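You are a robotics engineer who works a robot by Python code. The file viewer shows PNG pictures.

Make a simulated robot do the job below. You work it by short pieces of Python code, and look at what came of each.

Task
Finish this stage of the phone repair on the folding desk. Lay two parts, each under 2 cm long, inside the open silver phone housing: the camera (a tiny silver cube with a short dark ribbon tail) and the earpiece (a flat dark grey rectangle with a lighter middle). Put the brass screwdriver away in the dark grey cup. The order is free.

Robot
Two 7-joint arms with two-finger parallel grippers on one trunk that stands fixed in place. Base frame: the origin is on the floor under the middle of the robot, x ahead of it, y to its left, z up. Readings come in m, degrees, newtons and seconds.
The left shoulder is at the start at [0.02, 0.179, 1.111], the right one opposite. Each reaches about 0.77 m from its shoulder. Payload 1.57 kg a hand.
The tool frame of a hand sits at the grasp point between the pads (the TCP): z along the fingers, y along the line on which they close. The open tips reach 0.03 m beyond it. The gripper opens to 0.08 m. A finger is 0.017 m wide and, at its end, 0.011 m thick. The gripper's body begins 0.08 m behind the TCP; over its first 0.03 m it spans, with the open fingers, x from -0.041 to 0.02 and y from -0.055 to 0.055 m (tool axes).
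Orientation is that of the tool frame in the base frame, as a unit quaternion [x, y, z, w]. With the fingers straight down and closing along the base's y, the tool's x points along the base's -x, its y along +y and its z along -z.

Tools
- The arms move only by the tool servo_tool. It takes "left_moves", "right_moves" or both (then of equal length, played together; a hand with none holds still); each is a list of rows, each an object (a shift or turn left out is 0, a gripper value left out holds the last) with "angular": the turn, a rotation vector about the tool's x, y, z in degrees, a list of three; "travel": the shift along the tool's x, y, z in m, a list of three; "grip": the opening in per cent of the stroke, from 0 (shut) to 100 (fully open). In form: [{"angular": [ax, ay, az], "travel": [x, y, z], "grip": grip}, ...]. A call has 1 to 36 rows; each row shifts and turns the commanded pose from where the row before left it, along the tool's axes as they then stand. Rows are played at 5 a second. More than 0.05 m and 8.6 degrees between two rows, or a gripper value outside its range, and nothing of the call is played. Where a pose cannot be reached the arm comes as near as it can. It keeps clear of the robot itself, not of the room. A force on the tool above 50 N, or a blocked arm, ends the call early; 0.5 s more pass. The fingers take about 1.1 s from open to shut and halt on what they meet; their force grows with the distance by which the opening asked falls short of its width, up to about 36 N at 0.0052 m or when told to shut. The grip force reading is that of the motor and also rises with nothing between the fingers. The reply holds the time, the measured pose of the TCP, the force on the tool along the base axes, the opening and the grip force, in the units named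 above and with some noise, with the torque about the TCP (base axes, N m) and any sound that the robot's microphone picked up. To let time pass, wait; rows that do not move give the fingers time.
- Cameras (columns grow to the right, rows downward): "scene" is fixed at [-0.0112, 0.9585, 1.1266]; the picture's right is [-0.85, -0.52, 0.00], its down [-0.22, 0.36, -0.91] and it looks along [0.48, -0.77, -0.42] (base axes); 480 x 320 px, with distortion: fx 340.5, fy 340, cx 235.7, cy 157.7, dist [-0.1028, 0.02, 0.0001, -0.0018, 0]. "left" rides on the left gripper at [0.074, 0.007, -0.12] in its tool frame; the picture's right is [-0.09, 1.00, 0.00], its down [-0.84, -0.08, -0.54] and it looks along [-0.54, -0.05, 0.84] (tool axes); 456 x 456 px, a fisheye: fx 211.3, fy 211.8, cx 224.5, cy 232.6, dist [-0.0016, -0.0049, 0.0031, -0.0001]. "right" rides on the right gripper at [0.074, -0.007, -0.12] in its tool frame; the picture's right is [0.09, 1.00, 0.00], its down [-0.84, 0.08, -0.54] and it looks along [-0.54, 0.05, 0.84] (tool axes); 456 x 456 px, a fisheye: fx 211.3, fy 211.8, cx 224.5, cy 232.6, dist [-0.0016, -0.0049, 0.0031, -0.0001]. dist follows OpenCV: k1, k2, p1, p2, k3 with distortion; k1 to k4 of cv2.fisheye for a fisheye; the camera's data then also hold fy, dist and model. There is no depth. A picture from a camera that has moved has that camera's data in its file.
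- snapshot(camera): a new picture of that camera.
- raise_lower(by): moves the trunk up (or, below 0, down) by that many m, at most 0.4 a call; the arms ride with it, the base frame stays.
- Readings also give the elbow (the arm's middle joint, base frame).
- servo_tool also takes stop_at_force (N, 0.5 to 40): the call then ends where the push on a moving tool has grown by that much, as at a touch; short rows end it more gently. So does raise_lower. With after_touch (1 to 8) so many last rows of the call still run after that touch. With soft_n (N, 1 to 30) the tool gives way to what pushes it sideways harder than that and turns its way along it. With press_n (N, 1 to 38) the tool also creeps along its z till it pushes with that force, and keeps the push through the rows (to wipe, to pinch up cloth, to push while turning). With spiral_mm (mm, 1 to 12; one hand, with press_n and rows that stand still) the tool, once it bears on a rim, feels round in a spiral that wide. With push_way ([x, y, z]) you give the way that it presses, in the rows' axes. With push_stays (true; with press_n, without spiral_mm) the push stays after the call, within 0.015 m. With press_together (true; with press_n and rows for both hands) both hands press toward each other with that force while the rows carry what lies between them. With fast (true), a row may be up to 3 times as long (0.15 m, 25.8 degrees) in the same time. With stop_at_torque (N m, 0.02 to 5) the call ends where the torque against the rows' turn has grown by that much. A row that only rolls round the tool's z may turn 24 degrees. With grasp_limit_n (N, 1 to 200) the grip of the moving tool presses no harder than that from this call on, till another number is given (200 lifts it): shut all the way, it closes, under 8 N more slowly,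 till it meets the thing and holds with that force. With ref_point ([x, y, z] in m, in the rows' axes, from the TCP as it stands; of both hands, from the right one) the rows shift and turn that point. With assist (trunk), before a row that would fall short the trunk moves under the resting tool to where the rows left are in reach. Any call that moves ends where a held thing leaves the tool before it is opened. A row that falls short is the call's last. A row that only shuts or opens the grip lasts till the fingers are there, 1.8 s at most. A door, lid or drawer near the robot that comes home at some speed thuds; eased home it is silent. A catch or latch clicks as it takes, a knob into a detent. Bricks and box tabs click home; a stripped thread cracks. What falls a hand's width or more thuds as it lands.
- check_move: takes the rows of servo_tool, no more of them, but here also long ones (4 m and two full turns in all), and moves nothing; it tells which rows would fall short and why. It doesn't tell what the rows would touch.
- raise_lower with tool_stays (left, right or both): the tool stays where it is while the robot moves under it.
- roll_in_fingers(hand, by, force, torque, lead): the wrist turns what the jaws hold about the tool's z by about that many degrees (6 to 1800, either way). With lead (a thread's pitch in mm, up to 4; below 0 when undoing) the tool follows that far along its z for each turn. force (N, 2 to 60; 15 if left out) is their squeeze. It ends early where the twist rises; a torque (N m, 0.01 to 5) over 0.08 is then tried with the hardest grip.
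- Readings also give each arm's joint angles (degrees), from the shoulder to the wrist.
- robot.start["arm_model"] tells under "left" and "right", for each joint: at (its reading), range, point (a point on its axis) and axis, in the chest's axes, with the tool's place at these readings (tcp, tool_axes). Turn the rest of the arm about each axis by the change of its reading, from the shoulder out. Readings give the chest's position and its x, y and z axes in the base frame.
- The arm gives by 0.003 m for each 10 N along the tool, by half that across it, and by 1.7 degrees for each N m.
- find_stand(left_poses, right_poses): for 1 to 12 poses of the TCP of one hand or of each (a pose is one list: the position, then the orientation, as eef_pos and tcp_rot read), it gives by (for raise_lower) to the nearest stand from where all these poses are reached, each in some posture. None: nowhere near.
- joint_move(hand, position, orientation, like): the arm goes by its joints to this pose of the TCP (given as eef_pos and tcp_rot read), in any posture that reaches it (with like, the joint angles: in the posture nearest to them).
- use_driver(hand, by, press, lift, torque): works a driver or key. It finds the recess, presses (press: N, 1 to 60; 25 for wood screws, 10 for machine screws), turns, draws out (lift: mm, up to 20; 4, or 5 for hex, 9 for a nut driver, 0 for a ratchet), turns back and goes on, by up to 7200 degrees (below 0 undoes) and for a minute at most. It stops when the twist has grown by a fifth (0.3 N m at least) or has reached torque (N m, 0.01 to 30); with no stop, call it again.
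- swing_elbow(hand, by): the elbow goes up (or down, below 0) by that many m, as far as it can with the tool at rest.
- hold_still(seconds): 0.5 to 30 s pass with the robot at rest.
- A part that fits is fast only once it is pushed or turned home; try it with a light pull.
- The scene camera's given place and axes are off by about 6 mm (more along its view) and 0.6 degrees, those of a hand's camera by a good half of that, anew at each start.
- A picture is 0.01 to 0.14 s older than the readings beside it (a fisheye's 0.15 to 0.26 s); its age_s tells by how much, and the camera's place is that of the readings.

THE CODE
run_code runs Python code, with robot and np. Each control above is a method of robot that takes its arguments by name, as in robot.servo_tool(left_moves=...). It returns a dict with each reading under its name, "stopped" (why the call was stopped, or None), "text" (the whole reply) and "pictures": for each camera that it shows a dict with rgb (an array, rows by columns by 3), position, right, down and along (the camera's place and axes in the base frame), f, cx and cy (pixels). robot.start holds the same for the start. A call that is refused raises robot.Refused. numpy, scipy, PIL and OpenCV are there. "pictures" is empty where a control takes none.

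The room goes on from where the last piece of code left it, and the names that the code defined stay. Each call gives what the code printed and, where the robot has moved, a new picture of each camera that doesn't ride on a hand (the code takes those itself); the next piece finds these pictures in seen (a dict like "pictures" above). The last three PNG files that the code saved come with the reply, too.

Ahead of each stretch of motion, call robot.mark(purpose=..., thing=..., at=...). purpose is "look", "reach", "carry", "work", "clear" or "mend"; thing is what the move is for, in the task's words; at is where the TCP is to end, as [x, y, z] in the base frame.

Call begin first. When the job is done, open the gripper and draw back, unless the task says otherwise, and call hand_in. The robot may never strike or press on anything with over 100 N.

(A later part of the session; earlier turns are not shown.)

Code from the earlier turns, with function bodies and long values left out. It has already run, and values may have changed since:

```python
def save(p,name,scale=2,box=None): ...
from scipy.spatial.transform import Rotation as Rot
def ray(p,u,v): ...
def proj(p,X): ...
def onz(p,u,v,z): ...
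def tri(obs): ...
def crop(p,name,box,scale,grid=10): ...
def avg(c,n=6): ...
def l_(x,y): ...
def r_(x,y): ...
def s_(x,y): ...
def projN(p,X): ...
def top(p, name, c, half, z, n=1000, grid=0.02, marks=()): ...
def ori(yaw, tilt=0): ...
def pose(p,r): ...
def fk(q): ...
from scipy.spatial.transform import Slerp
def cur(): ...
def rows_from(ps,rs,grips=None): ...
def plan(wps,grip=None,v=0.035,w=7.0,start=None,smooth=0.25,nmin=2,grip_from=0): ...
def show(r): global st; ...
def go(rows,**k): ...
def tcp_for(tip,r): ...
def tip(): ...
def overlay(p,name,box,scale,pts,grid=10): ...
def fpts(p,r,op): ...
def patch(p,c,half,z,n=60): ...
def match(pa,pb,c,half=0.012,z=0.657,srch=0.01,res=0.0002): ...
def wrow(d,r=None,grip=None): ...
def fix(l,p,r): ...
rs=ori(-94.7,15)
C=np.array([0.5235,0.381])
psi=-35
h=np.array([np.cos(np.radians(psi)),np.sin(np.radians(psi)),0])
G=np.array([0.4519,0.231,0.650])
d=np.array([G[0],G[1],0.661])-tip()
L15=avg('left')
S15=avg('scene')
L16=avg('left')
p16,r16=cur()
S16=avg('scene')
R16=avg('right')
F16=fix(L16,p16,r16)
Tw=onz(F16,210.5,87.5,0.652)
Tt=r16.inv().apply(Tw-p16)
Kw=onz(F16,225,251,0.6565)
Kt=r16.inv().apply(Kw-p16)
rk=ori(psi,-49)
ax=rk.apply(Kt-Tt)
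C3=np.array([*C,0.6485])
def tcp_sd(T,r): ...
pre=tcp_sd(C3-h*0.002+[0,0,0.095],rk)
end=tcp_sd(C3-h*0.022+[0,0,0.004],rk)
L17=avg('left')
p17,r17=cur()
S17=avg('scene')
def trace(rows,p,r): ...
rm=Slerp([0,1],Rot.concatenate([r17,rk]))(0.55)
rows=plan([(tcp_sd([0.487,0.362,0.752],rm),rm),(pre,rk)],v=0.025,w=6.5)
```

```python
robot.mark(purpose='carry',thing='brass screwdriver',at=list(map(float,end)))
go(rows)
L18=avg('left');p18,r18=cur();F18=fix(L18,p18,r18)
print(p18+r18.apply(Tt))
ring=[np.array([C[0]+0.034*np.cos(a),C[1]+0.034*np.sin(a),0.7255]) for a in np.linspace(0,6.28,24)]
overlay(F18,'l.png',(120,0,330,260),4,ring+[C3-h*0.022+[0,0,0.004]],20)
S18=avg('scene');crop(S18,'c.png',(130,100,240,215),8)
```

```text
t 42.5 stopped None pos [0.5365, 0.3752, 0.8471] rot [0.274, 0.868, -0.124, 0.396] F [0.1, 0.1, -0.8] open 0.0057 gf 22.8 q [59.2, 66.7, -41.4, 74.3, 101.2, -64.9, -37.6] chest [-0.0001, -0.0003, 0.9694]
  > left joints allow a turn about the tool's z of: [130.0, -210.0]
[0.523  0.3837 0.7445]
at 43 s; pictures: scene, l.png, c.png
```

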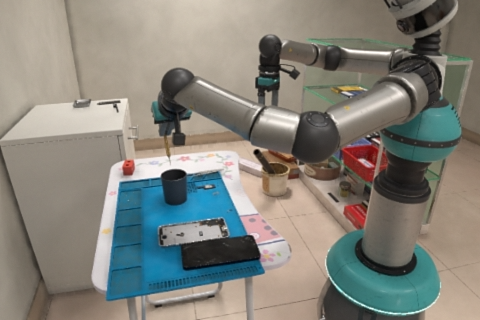

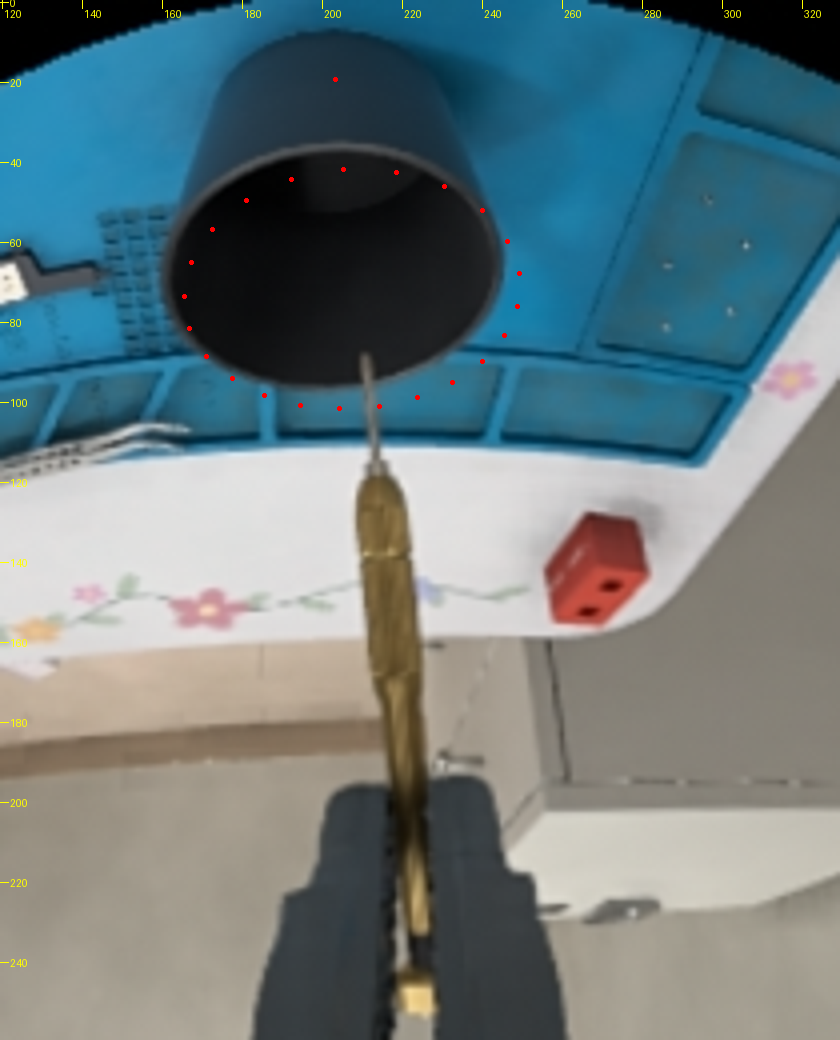

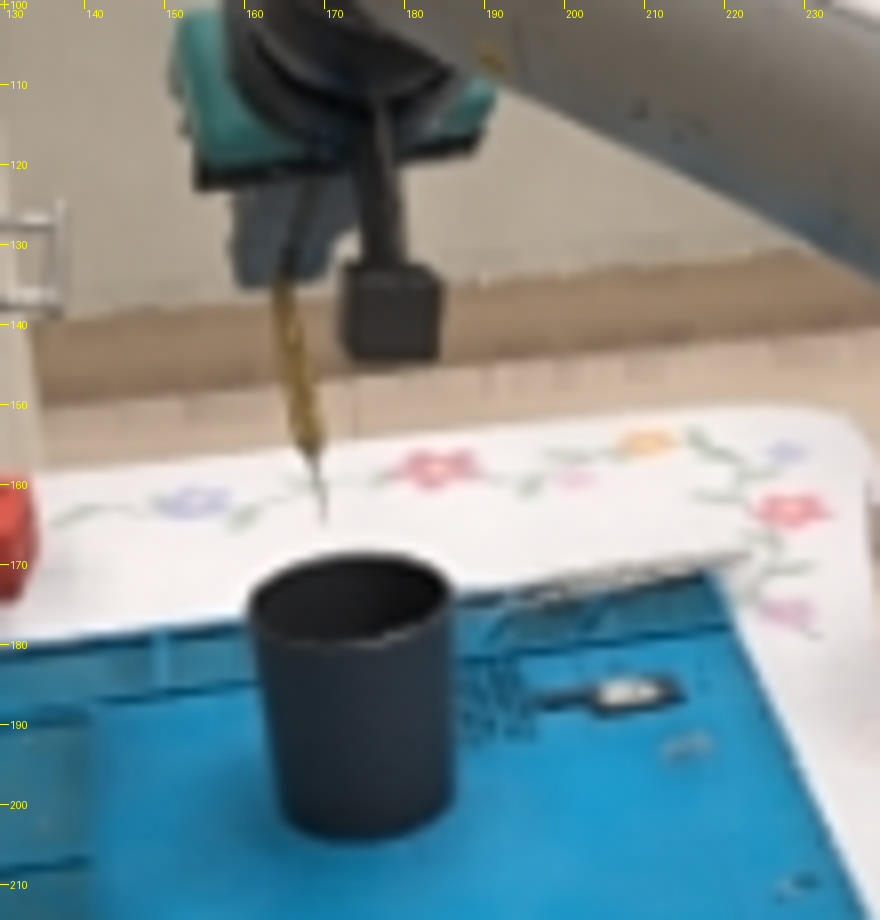

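```python
top(F18,'a.png',(0.52,0.38),0.06,0.7235,grid=0.01)
top(F18,'b.png',(0.52,0.38),0.06,0.6485,grid=0.01)
```

```text
at 43 s; pictures: a.png, b.png
```

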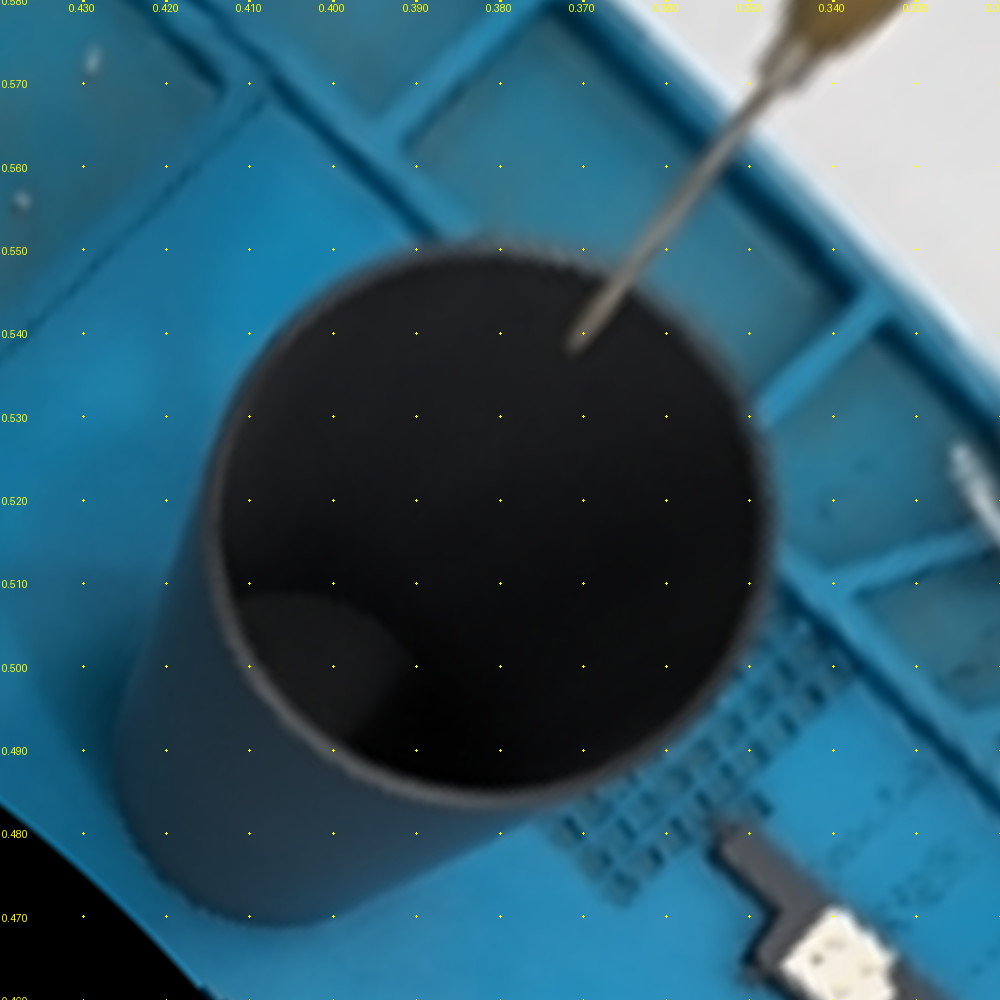

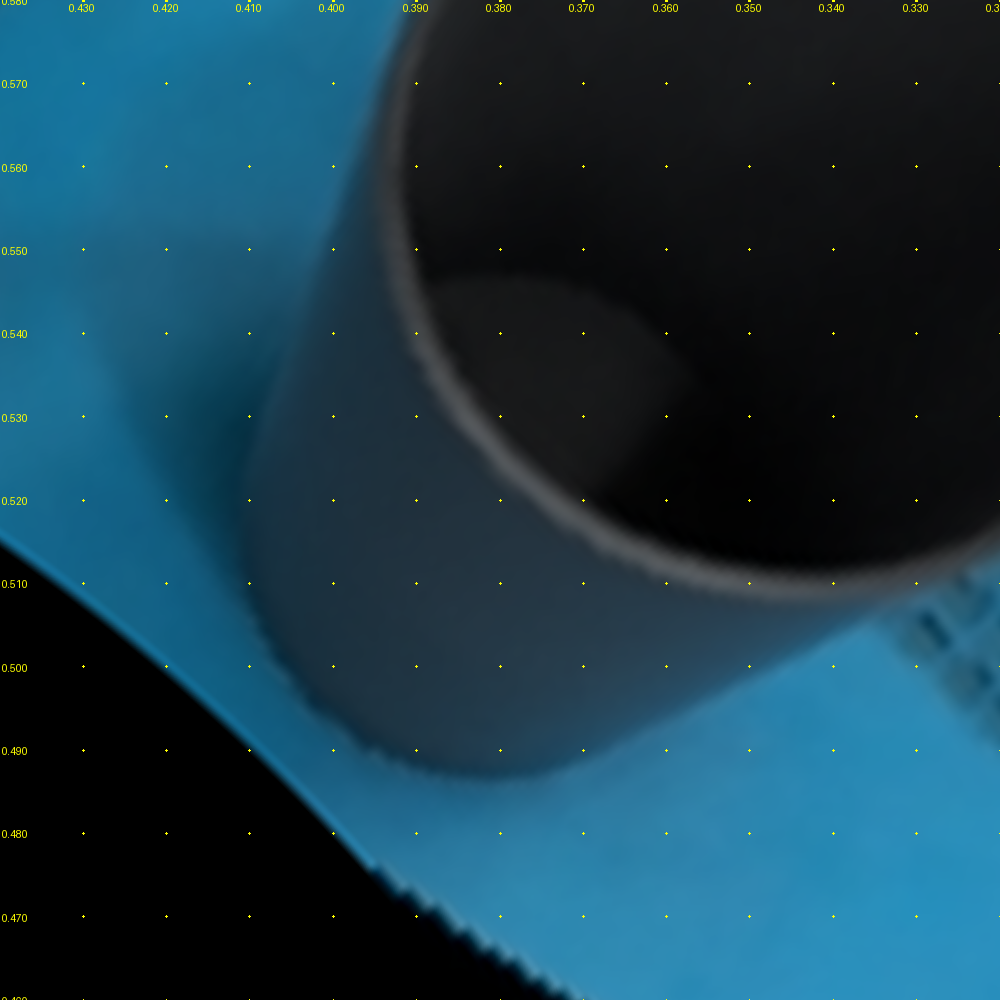

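```python
C=np.array([0.517,0.381]);C3=np.array([*C,0.6485])
e1=tcp_sd(C3-h*0.021+[0,0,0.014],rk)
robot.mark(purpose='carry',thing='brass screwdriver',at=list(map(float,e1-[0,0,0.01])))
go(plan([(e1,rk)],v=0.016))
rows=[wrow([0,0,-0.0025])]*2+[wrow([0,0,-0.0012])]*9+[wrow([0,0,0.0004])]
r=go(rows,stop_at_force=1.5,after_touch=1)
L19=avg('left');p19,r19=cur();F19=fix(L19,p19,r19)
print(p19+r19.apply(Tt),tip())
crop(L19,'l.png',(110,40,330,290),4,20)
S19=avg('scene');crop(S19,'c.png',(130,110,240,225),8)
R19=avg('right');crop(R19,'r.png',(350,190,456,330),7)
```

```text
t 44.4 stopped None pos [0.5134, 0.3839, 0.7641] rot [0.274, 0.868, -0.124, 0.396] F [0.8, -0.2, 0.1] open 0.0057 gf 22.6 q [44.9, 71.3, -42.9, 77.5, 109.3, -52.0, -46.2] chest [-0.0002, -0.0001, 0.9706]
  > left joints allow a turn about the tool's z of: [120.0, -220.0]
t 47.2 stopped stopped in row 12 (left hand): the force on the tool changed by as much as was asked; the commanded pose now lies on the row's line, as far along as the tool got pos [0.5131, 0.3825, 0.7497] rot [0.274, 0.867, -0.124, 0.396] F [0.5, 0.6, 0.1] open 0.0057 gf 22.6 q [43.5, 70.4, -42.8, 76.5, 109.6, -50.9, -47.6] chest [-0.0002, -0.0001, 0.9706]
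  > left joints allow a turn about the tool's z of: [120.0, -220.0]
  > stopped in row 12 (left hand): the force on the tool changed by as much as was asked; the commanded pose now lies on the row's line, as far along as the tool got
[0.4996 0.391  0.6471] [0.5317 0.3695 0.73  ]
at 47 s; pictures: scene, l.png, c.png, r.png
```

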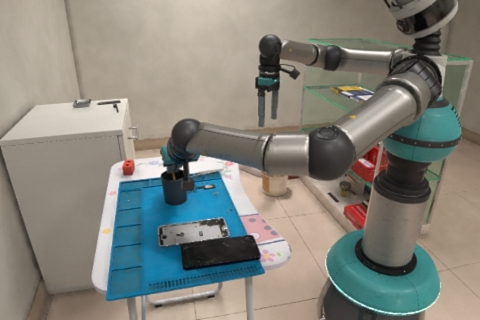

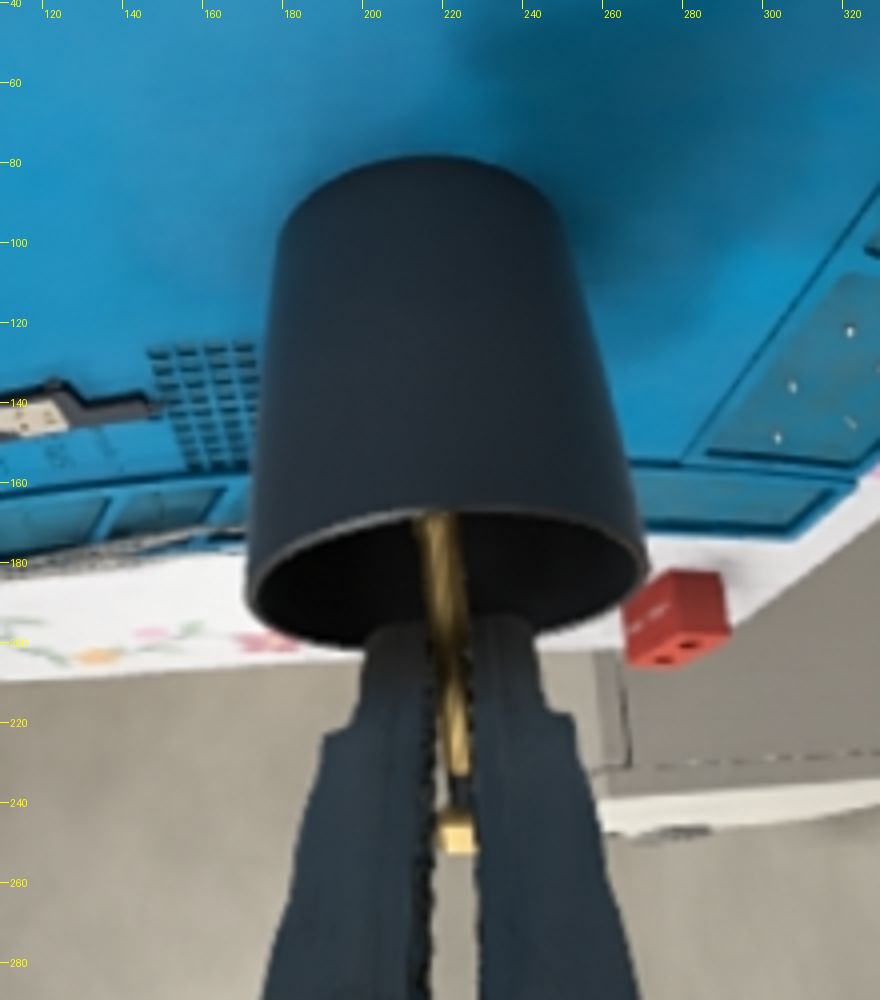

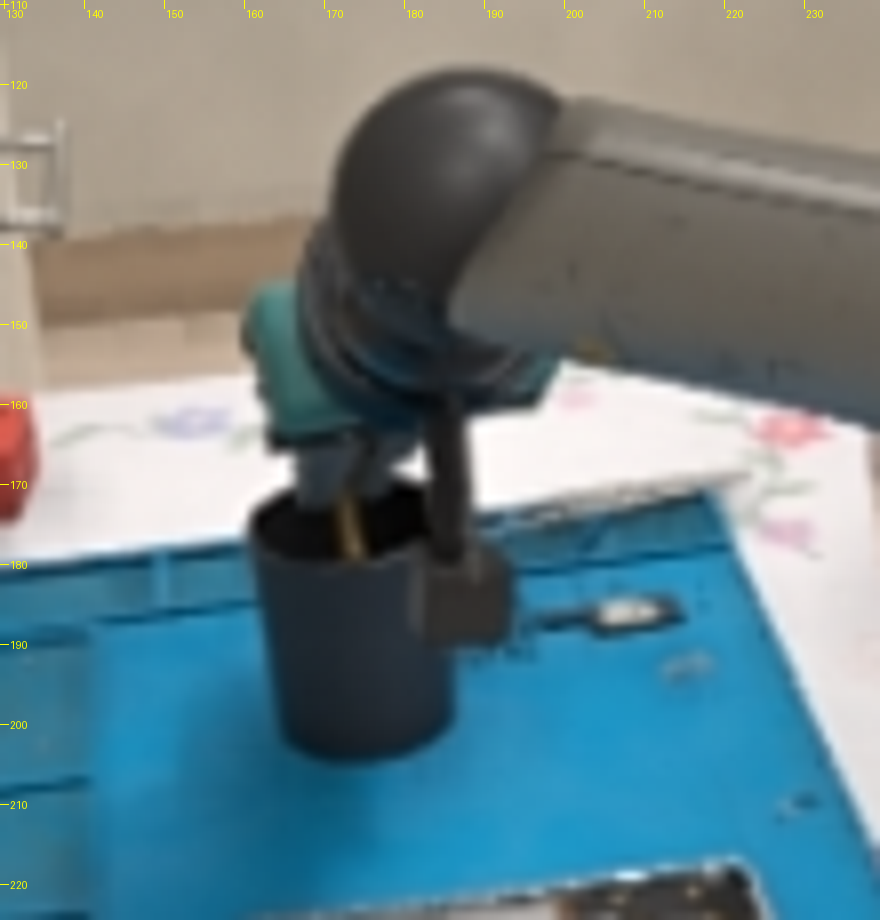

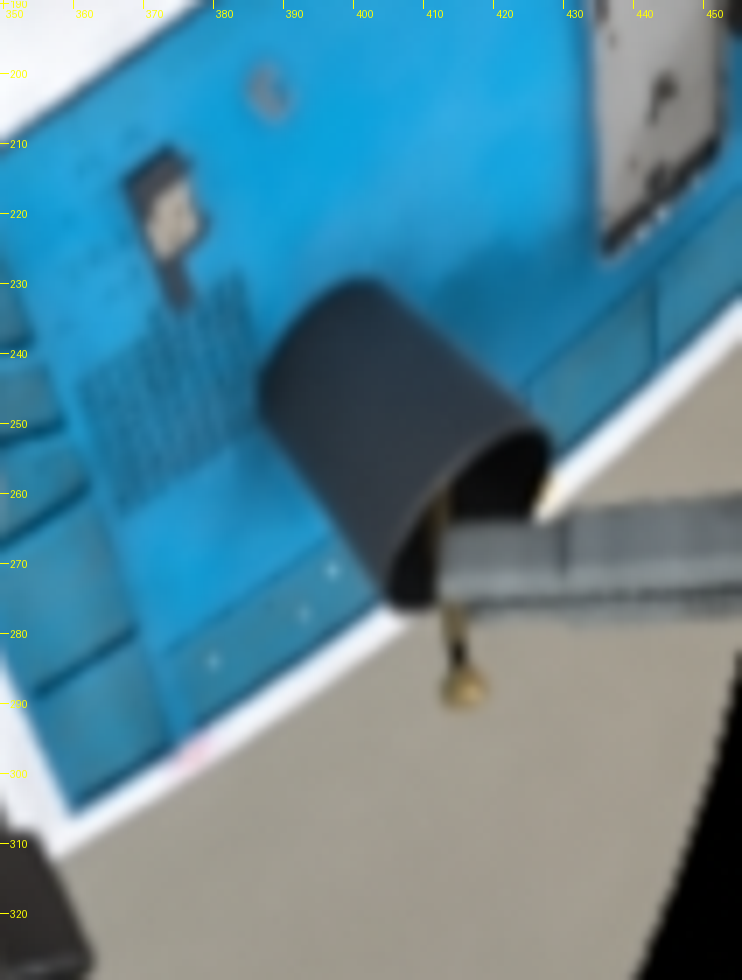

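```python
back=p19+r19.apply([0,0,-0.05]);fin=back+np.array([-0.045,0.01,0.075])
robot.mark(purpose='clear',thing='brass screwdriver',at=list(map(float,fin)))
go([{'grip':23}])
L20=avg('left');crop(L20,'l0.png',(110,40,330,290),3,20)
go(plan([(back,r19),(fin,ori(psi,-25))],v=0.022,w=6,grip=100,grip_from=4))
L21=avg('left');save(L21,'l.png',2)
S21=avg('scene');crop(S21,'c.png',(100,130,290,305),5)
```

```text
t 47.7 stopped None pos [0.5127, 0.3823, 0.7512] rot [0.274, 0.867, -0.124, 0.396] F [-0.1, -0.3, 0.1] open 0.0187 gf 0.0 q [43.3, 70.6, -42.8, 76.9, 109.6, -50.7, -47.4] chest [-0.0002, -0.0001, 0.9706]
  > left joints allow a turn about the tool's z of: [120.0, -220.0]
t 49.8 stopped None pos [0.4374, 0.4159, 0.8575] rot [0.295, 0.931, -0.066, 0.205] F [0.2, 0.3, -0.6] open 0.0801 gf 0.1 q [63.6, 74.6, -40.2, 83.4, 92.5, -91.4, -28.7] chest [-0.0002, -0.0, 0.9706]
  > left joints allow a turn about the tool's z of: [140.0, -200.0]
at 50 s; pictures: scene, l0.png, l.png, c.png
```

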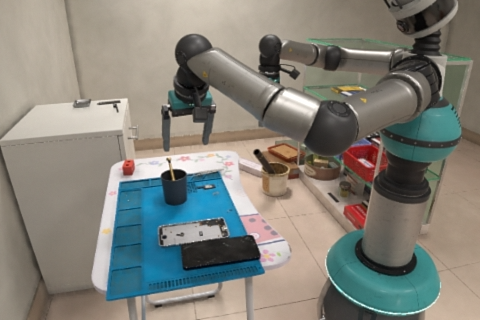

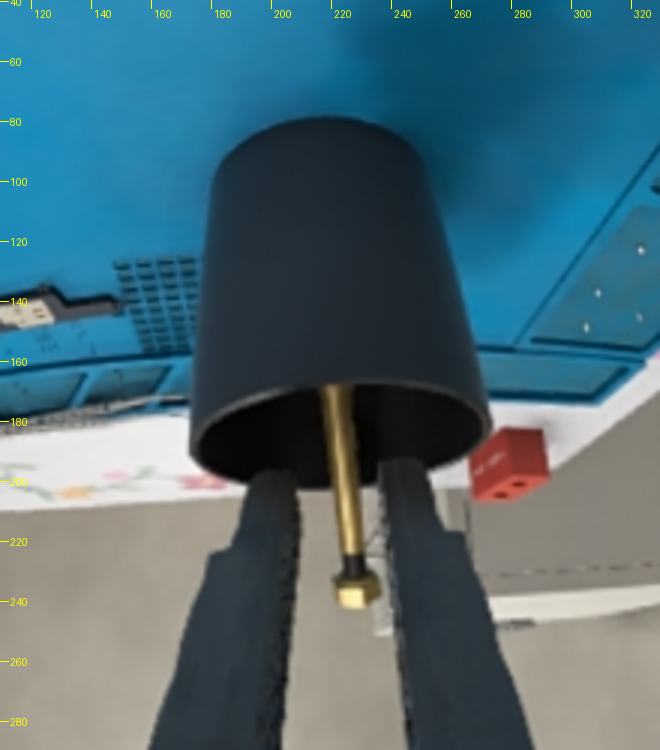

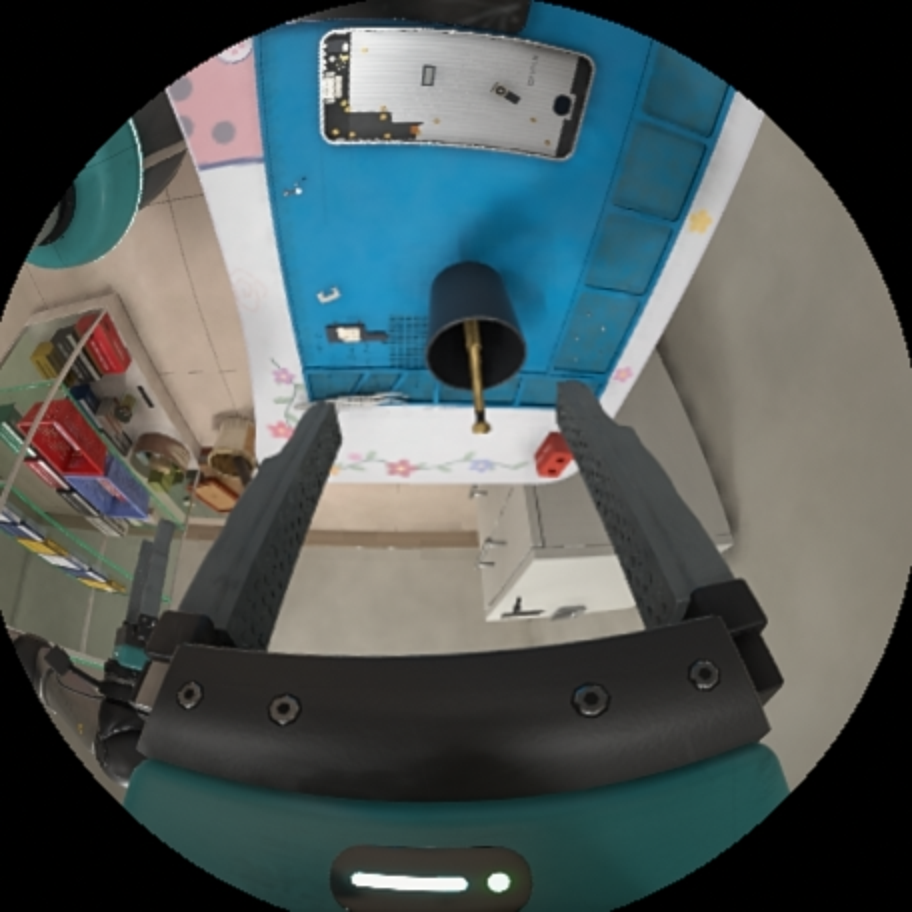

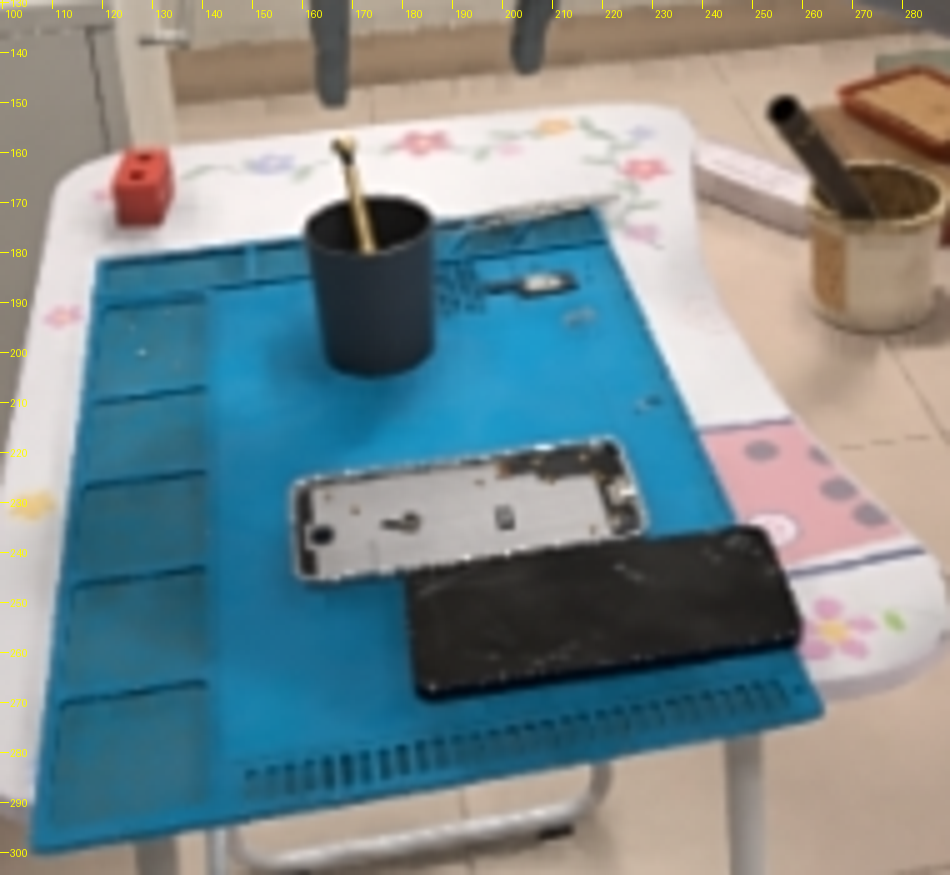

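Request:
hand_in()

```text
Handed in.
```

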